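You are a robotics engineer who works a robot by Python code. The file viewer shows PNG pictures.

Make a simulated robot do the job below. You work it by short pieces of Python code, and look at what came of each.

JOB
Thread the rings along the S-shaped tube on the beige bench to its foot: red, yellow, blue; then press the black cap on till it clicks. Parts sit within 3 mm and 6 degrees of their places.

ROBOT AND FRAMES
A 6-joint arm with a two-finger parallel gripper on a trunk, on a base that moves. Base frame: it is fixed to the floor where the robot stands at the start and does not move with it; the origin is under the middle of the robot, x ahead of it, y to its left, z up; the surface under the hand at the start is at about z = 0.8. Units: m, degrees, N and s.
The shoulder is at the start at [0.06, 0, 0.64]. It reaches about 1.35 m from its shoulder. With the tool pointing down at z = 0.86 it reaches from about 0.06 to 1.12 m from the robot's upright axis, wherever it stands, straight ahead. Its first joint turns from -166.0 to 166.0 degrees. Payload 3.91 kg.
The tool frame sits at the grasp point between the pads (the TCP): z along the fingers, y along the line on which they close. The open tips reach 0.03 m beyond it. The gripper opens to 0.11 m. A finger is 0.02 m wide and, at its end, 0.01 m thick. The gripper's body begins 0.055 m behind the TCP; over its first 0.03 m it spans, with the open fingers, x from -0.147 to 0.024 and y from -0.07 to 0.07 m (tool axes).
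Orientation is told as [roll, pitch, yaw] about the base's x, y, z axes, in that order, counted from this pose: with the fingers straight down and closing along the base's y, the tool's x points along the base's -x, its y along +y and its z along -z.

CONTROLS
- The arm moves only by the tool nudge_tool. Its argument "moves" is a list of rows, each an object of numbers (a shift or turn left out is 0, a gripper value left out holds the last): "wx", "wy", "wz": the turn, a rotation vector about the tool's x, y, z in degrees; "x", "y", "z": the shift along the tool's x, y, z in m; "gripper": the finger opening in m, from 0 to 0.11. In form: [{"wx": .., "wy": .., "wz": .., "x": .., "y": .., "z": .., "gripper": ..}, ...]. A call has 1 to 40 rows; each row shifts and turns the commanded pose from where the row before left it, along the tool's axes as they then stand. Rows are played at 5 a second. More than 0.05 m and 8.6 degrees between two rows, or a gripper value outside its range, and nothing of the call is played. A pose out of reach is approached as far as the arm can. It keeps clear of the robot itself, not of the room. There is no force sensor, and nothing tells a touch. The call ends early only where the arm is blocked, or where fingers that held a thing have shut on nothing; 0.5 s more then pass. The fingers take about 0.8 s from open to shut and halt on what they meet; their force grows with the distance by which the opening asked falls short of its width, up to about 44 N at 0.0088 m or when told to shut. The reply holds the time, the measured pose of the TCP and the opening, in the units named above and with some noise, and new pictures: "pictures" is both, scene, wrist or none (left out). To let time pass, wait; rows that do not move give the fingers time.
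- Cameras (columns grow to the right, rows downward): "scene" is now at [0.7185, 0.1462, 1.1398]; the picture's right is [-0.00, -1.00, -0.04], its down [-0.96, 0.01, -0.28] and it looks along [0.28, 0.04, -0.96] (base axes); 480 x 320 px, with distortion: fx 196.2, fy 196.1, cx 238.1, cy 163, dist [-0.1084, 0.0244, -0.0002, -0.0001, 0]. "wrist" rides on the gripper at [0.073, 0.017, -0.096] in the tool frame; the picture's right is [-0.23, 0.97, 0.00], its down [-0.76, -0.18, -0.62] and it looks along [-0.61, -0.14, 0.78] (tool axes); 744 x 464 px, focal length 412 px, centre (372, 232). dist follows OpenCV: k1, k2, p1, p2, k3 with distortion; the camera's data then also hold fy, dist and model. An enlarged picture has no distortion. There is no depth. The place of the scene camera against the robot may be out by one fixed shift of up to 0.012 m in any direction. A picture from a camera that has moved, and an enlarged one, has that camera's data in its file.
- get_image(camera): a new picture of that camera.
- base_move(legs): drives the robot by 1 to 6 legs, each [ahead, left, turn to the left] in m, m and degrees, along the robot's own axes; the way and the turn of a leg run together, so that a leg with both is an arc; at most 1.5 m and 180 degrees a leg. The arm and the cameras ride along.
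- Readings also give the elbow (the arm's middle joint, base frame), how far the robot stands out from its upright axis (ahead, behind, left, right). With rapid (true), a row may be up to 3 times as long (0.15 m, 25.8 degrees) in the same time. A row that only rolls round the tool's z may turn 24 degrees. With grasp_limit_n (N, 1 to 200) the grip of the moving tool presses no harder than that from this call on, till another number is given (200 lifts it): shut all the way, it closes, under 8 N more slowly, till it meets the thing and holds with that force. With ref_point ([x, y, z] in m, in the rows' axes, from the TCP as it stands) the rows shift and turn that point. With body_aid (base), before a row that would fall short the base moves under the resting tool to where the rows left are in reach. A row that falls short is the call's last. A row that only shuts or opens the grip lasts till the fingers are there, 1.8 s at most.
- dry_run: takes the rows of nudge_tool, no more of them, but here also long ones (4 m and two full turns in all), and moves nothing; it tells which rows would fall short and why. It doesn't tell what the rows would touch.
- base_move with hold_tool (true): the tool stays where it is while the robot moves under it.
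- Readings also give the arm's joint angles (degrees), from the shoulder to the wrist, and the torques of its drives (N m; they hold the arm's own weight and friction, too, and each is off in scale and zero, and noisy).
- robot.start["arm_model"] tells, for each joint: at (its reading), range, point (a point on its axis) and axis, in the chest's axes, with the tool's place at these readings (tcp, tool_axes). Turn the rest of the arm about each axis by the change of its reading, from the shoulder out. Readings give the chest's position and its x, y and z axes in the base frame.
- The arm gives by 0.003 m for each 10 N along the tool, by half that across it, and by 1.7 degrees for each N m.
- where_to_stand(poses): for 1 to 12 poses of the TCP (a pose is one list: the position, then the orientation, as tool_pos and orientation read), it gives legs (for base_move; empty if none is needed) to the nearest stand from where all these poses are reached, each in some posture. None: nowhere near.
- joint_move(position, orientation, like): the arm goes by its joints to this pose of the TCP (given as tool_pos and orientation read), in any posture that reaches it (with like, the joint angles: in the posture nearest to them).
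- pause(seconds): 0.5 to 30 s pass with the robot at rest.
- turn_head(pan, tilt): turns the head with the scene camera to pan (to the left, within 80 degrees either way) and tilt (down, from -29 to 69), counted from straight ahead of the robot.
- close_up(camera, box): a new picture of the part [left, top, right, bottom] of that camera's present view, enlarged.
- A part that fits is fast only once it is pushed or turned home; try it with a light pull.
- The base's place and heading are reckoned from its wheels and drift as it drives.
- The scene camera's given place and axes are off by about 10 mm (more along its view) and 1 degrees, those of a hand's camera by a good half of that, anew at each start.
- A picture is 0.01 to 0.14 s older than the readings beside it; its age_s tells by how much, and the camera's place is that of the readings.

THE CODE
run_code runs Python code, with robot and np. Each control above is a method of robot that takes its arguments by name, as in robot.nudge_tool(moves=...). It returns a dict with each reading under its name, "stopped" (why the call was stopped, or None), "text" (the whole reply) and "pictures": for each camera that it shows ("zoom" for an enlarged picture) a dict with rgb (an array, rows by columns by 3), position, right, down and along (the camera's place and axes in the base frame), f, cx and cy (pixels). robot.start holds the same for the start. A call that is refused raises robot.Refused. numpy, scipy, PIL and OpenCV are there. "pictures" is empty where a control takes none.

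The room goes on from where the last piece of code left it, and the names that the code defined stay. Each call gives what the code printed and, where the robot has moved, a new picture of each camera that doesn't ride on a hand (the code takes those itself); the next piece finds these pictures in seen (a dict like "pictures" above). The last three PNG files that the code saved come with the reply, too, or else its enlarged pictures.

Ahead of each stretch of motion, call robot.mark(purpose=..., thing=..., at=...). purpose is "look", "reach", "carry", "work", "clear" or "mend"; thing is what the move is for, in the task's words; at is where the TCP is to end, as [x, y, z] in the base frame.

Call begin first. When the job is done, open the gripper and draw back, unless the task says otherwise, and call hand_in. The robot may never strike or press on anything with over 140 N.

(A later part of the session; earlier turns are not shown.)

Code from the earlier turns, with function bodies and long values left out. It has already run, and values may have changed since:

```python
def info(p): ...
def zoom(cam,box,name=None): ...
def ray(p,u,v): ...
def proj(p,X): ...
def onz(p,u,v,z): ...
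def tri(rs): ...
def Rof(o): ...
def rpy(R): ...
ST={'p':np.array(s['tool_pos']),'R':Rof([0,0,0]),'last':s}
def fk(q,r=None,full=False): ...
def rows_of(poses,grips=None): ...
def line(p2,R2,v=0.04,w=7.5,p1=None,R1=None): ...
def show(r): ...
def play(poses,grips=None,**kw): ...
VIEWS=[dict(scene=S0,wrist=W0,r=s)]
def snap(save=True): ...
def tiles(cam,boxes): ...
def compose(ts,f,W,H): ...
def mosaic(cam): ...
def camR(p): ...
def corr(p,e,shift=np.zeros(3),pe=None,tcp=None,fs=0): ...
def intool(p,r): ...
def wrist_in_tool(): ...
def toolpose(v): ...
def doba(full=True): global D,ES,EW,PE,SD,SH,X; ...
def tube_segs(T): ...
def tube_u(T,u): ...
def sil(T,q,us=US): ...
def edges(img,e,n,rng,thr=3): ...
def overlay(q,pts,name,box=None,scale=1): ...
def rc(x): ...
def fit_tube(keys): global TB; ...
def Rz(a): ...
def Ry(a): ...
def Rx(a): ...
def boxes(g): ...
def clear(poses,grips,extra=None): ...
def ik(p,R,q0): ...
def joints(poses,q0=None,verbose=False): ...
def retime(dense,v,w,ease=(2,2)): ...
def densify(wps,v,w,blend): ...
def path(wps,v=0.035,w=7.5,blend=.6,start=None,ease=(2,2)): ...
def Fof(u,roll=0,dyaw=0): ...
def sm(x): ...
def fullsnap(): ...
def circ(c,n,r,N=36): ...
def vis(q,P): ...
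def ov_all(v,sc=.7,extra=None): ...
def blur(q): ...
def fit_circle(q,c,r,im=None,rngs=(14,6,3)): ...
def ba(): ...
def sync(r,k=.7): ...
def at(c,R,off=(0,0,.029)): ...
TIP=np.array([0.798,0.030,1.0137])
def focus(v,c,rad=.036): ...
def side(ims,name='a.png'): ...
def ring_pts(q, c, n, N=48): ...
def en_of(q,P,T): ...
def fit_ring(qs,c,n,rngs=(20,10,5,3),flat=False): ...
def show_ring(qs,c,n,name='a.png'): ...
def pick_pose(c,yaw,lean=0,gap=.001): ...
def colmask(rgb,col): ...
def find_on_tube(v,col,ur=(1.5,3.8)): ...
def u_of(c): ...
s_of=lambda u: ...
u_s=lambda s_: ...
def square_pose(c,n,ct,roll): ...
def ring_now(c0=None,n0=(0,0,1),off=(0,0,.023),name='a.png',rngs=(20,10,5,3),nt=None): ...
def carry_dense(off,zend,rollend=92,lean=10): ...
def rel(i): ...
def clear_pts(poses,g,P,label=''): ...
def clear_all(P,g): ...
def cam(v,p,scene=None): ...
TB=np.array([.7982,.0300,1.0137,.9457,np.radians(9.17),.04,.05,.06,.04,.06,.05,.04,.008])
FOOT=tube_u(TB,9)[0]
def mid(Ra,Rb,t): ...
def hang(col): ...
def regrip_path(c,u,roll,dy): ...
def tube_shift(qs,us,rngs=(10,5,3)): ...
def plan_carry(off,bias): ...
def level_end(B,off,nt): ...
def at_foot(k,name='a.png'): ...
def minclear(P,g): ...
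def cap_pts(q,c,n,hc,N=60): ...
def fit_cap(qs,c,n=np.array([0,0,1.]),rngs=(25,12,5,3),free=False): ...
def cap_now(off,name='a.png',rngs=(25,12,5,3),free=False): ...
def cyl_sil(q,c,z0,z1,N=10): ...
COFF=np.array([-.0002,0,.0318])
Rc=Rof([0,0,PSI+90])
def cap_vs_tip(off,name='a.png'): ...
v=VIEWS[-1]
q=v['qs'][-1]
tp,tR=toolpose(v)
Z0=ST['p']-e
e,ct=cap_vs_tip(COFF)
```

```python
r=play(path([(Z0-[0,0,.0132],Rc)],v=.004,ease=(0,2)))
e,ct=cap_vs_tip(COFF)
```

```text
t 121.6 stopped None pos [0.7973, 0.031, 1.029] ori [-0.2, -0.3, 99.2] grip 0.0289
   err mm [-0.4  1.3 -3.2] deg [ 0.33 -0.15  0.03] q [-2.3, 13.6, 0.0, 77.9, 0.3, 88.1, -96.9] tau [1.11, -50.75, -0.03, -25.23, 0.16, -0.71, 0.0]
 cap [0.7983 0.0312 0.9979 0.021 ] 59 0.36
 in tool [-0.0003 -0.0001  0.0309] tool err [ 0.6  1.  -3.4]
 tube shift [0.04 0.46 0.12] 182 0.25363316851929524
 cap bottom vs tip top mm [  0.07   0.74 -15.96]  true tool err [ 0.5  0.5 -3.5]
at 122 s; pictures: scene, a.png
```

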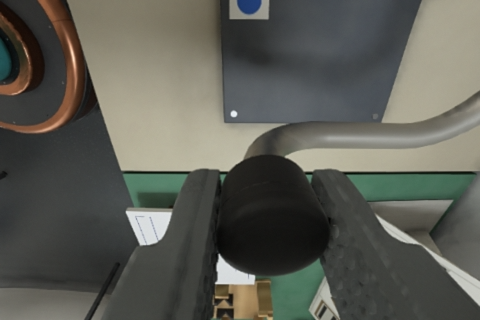

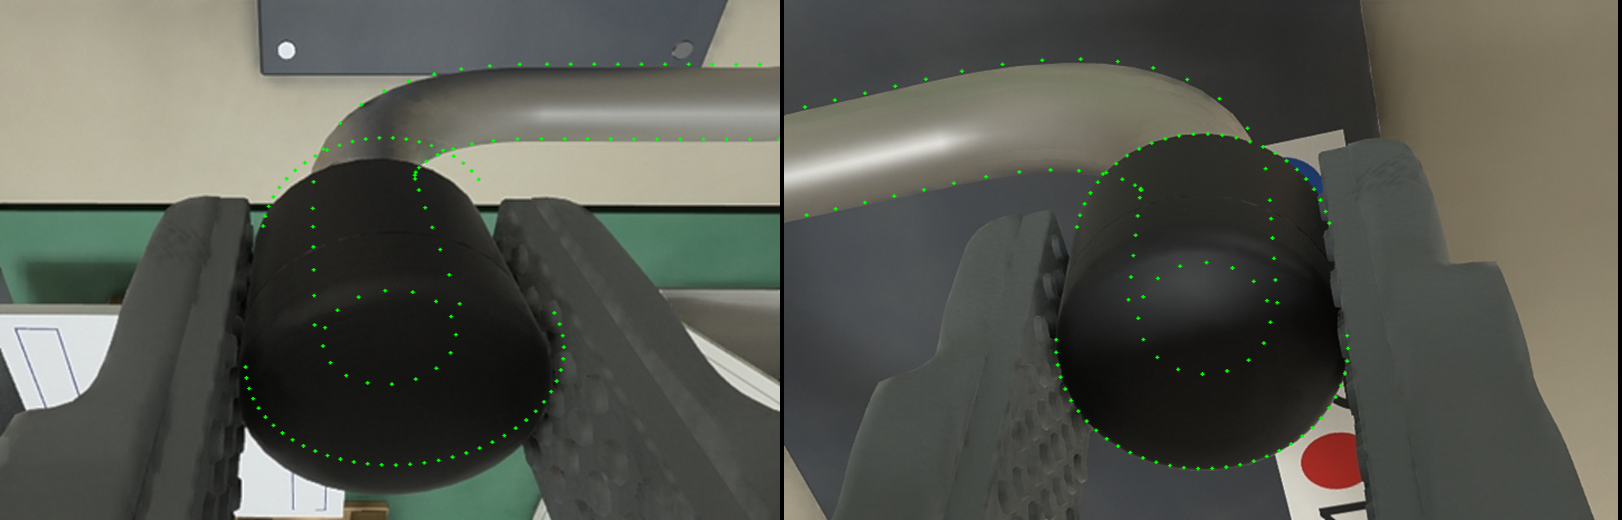

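```python
g=ST['p']-[0,0,.0033];end=np.array([.795,.045,1.15])
robot.mark(purpose='clear',thing='black cap',at=end.tolist())
P=[(g,Rc),(g,Rc)]+path([(g+[0,0,.045],Rc),(end,Rc)],v=[.02,.03],start=(g,Rc))
r=play(P,[None,.07]+[None]*(len(P)-2))
v=snap();q=focus(v,FOOT+[0,0,.035],.06)[-1]
x=tube_shift([q,cam(v,'wrist')],np.linspace(5,8.3,110));print(x)
c,n=fit_ring([q],FOOT+x+[.001,-.001,.0403],[0,0,1],(10,6,3,2));print('blue',c-FOOT-x)
pts=[]
for k,o in enumerate([(-.0019,-.0017),(0,.0005),(.0011,-.0008)]):
    c=FOOT+x+[o[0],o[1],.0003+.016*k];pts.append(cyl_sil(q,c,c[2]+.001,c[2]+.015,5))
    for h in(.0005,.0155):
        p=circ(c+[0,0,h],[0,0,1],.026,48);pts.append(p[np.sum((q['position']-p)[:,:2]*(p-c)[:,:2],1)>0])
overlay(q,np.r_[vis(q,np.concatenate(pts)),sil(TB,q)[0]],'a.png',[180,100,560,440],3)
side([overlay(q_,[],None,None,520/q_['rgb'].shape[0]) for q_ in focus(v,TIP,.05)],'b.png')
```

```text
t 124.1 stopped None pos [0.7951, 0.0462, 1.1494] ori [-0.2, -0.3, 99.2] grip 0.0702
   err mm [ 0.1  1.2 -0.6] deg [ 0.33 -0.15  0.03] q [-3.5, 15.7, 0.0, 62.2, 0.3, 101.7, -95.6] tau [1.36, -45.79, 0.05, -19.9, 0.26, 0.18, 0.0]
 tube shift [ 2.36 -0.78  0.98] 280 0.2835795196088662
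[ 0.0024 -0.0008  0.001 ]
 ring [0.9019 0.2887 0.8508] [-0.004  -0.0012  1.    ] pts 104 med 0.25
blue [0.0014 0.0003 0.0398]
at 124 s; pictures: scene, w.png, a.png, b.png
```

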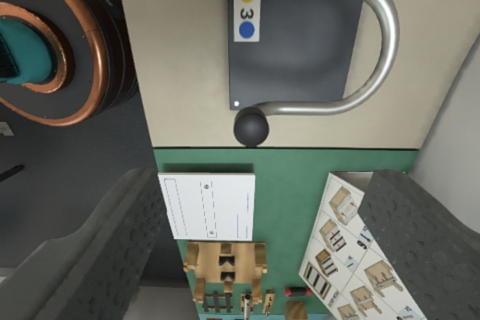

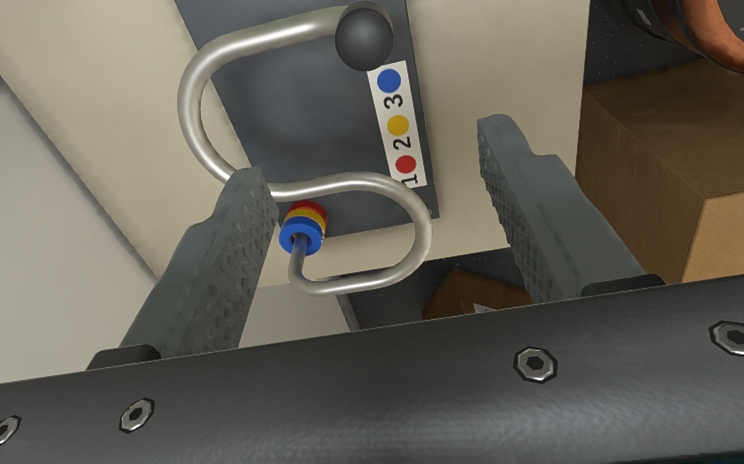

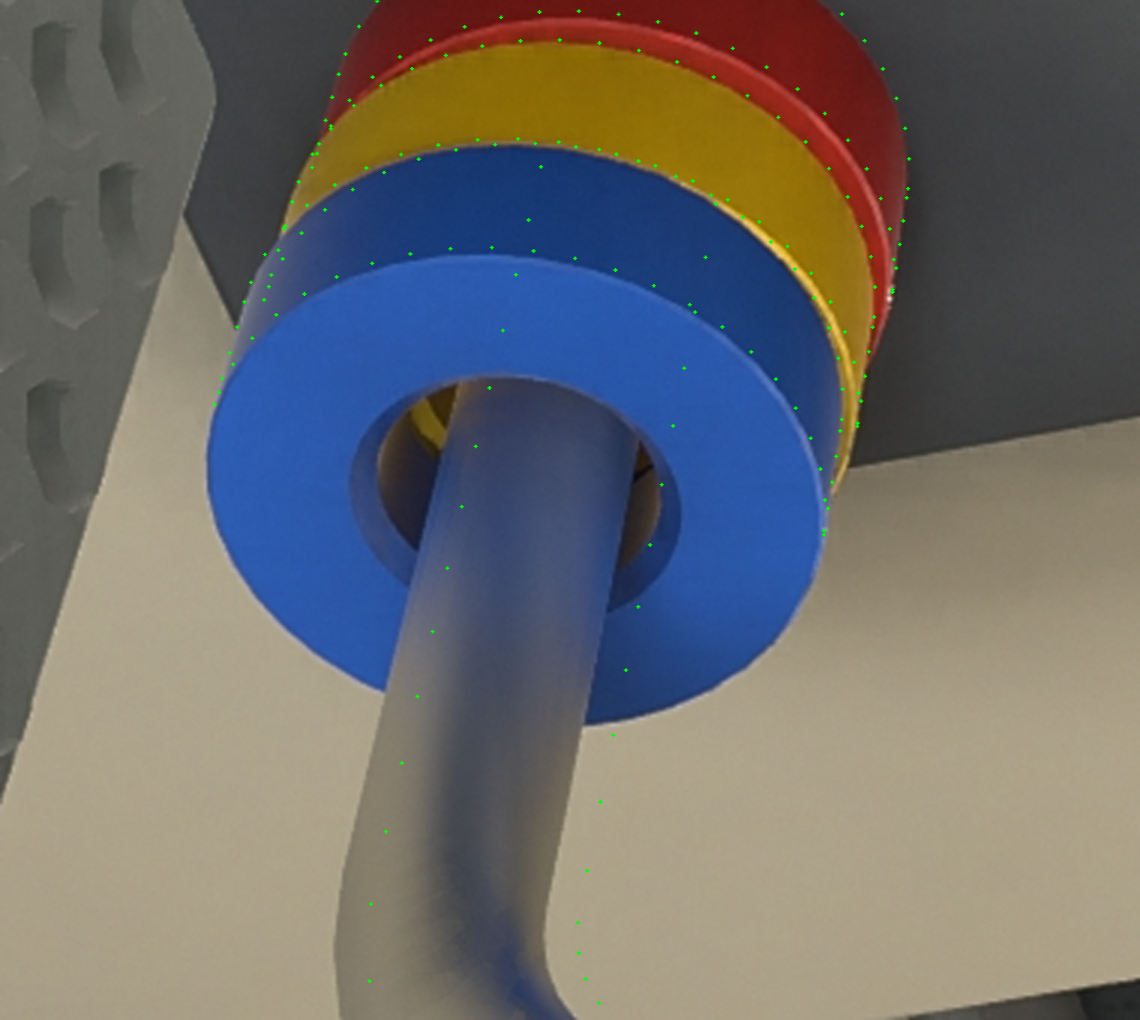

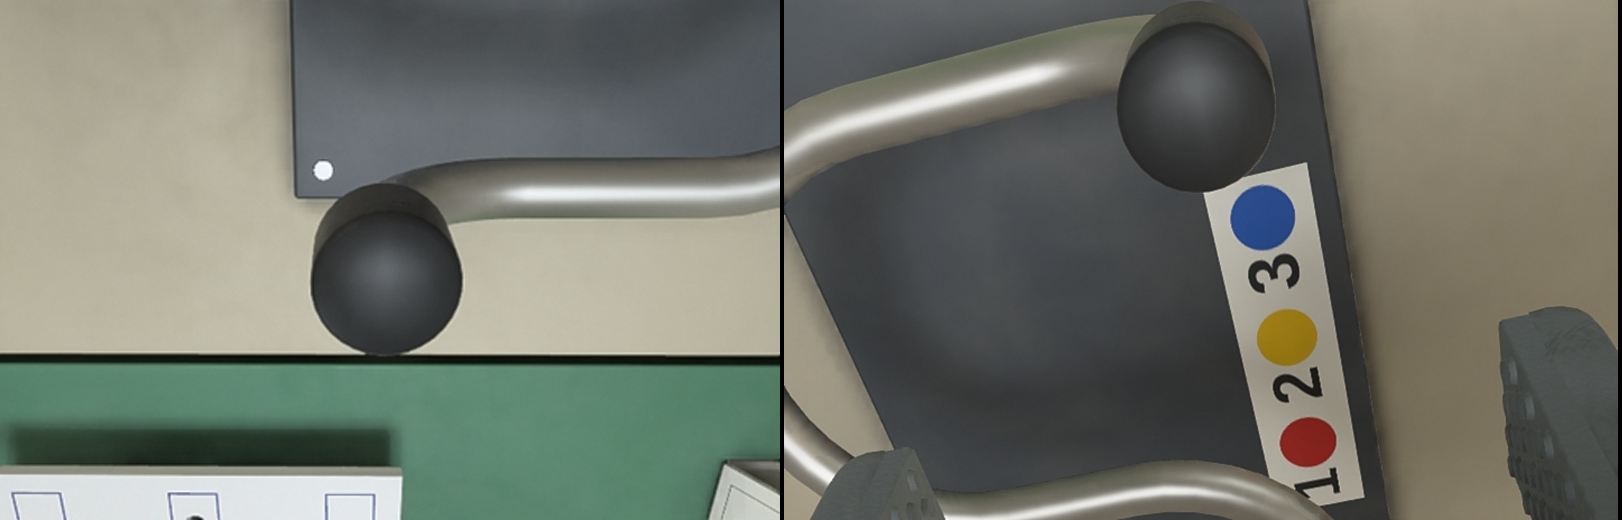

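Request:
hand_in()

```text
Handed in.
```

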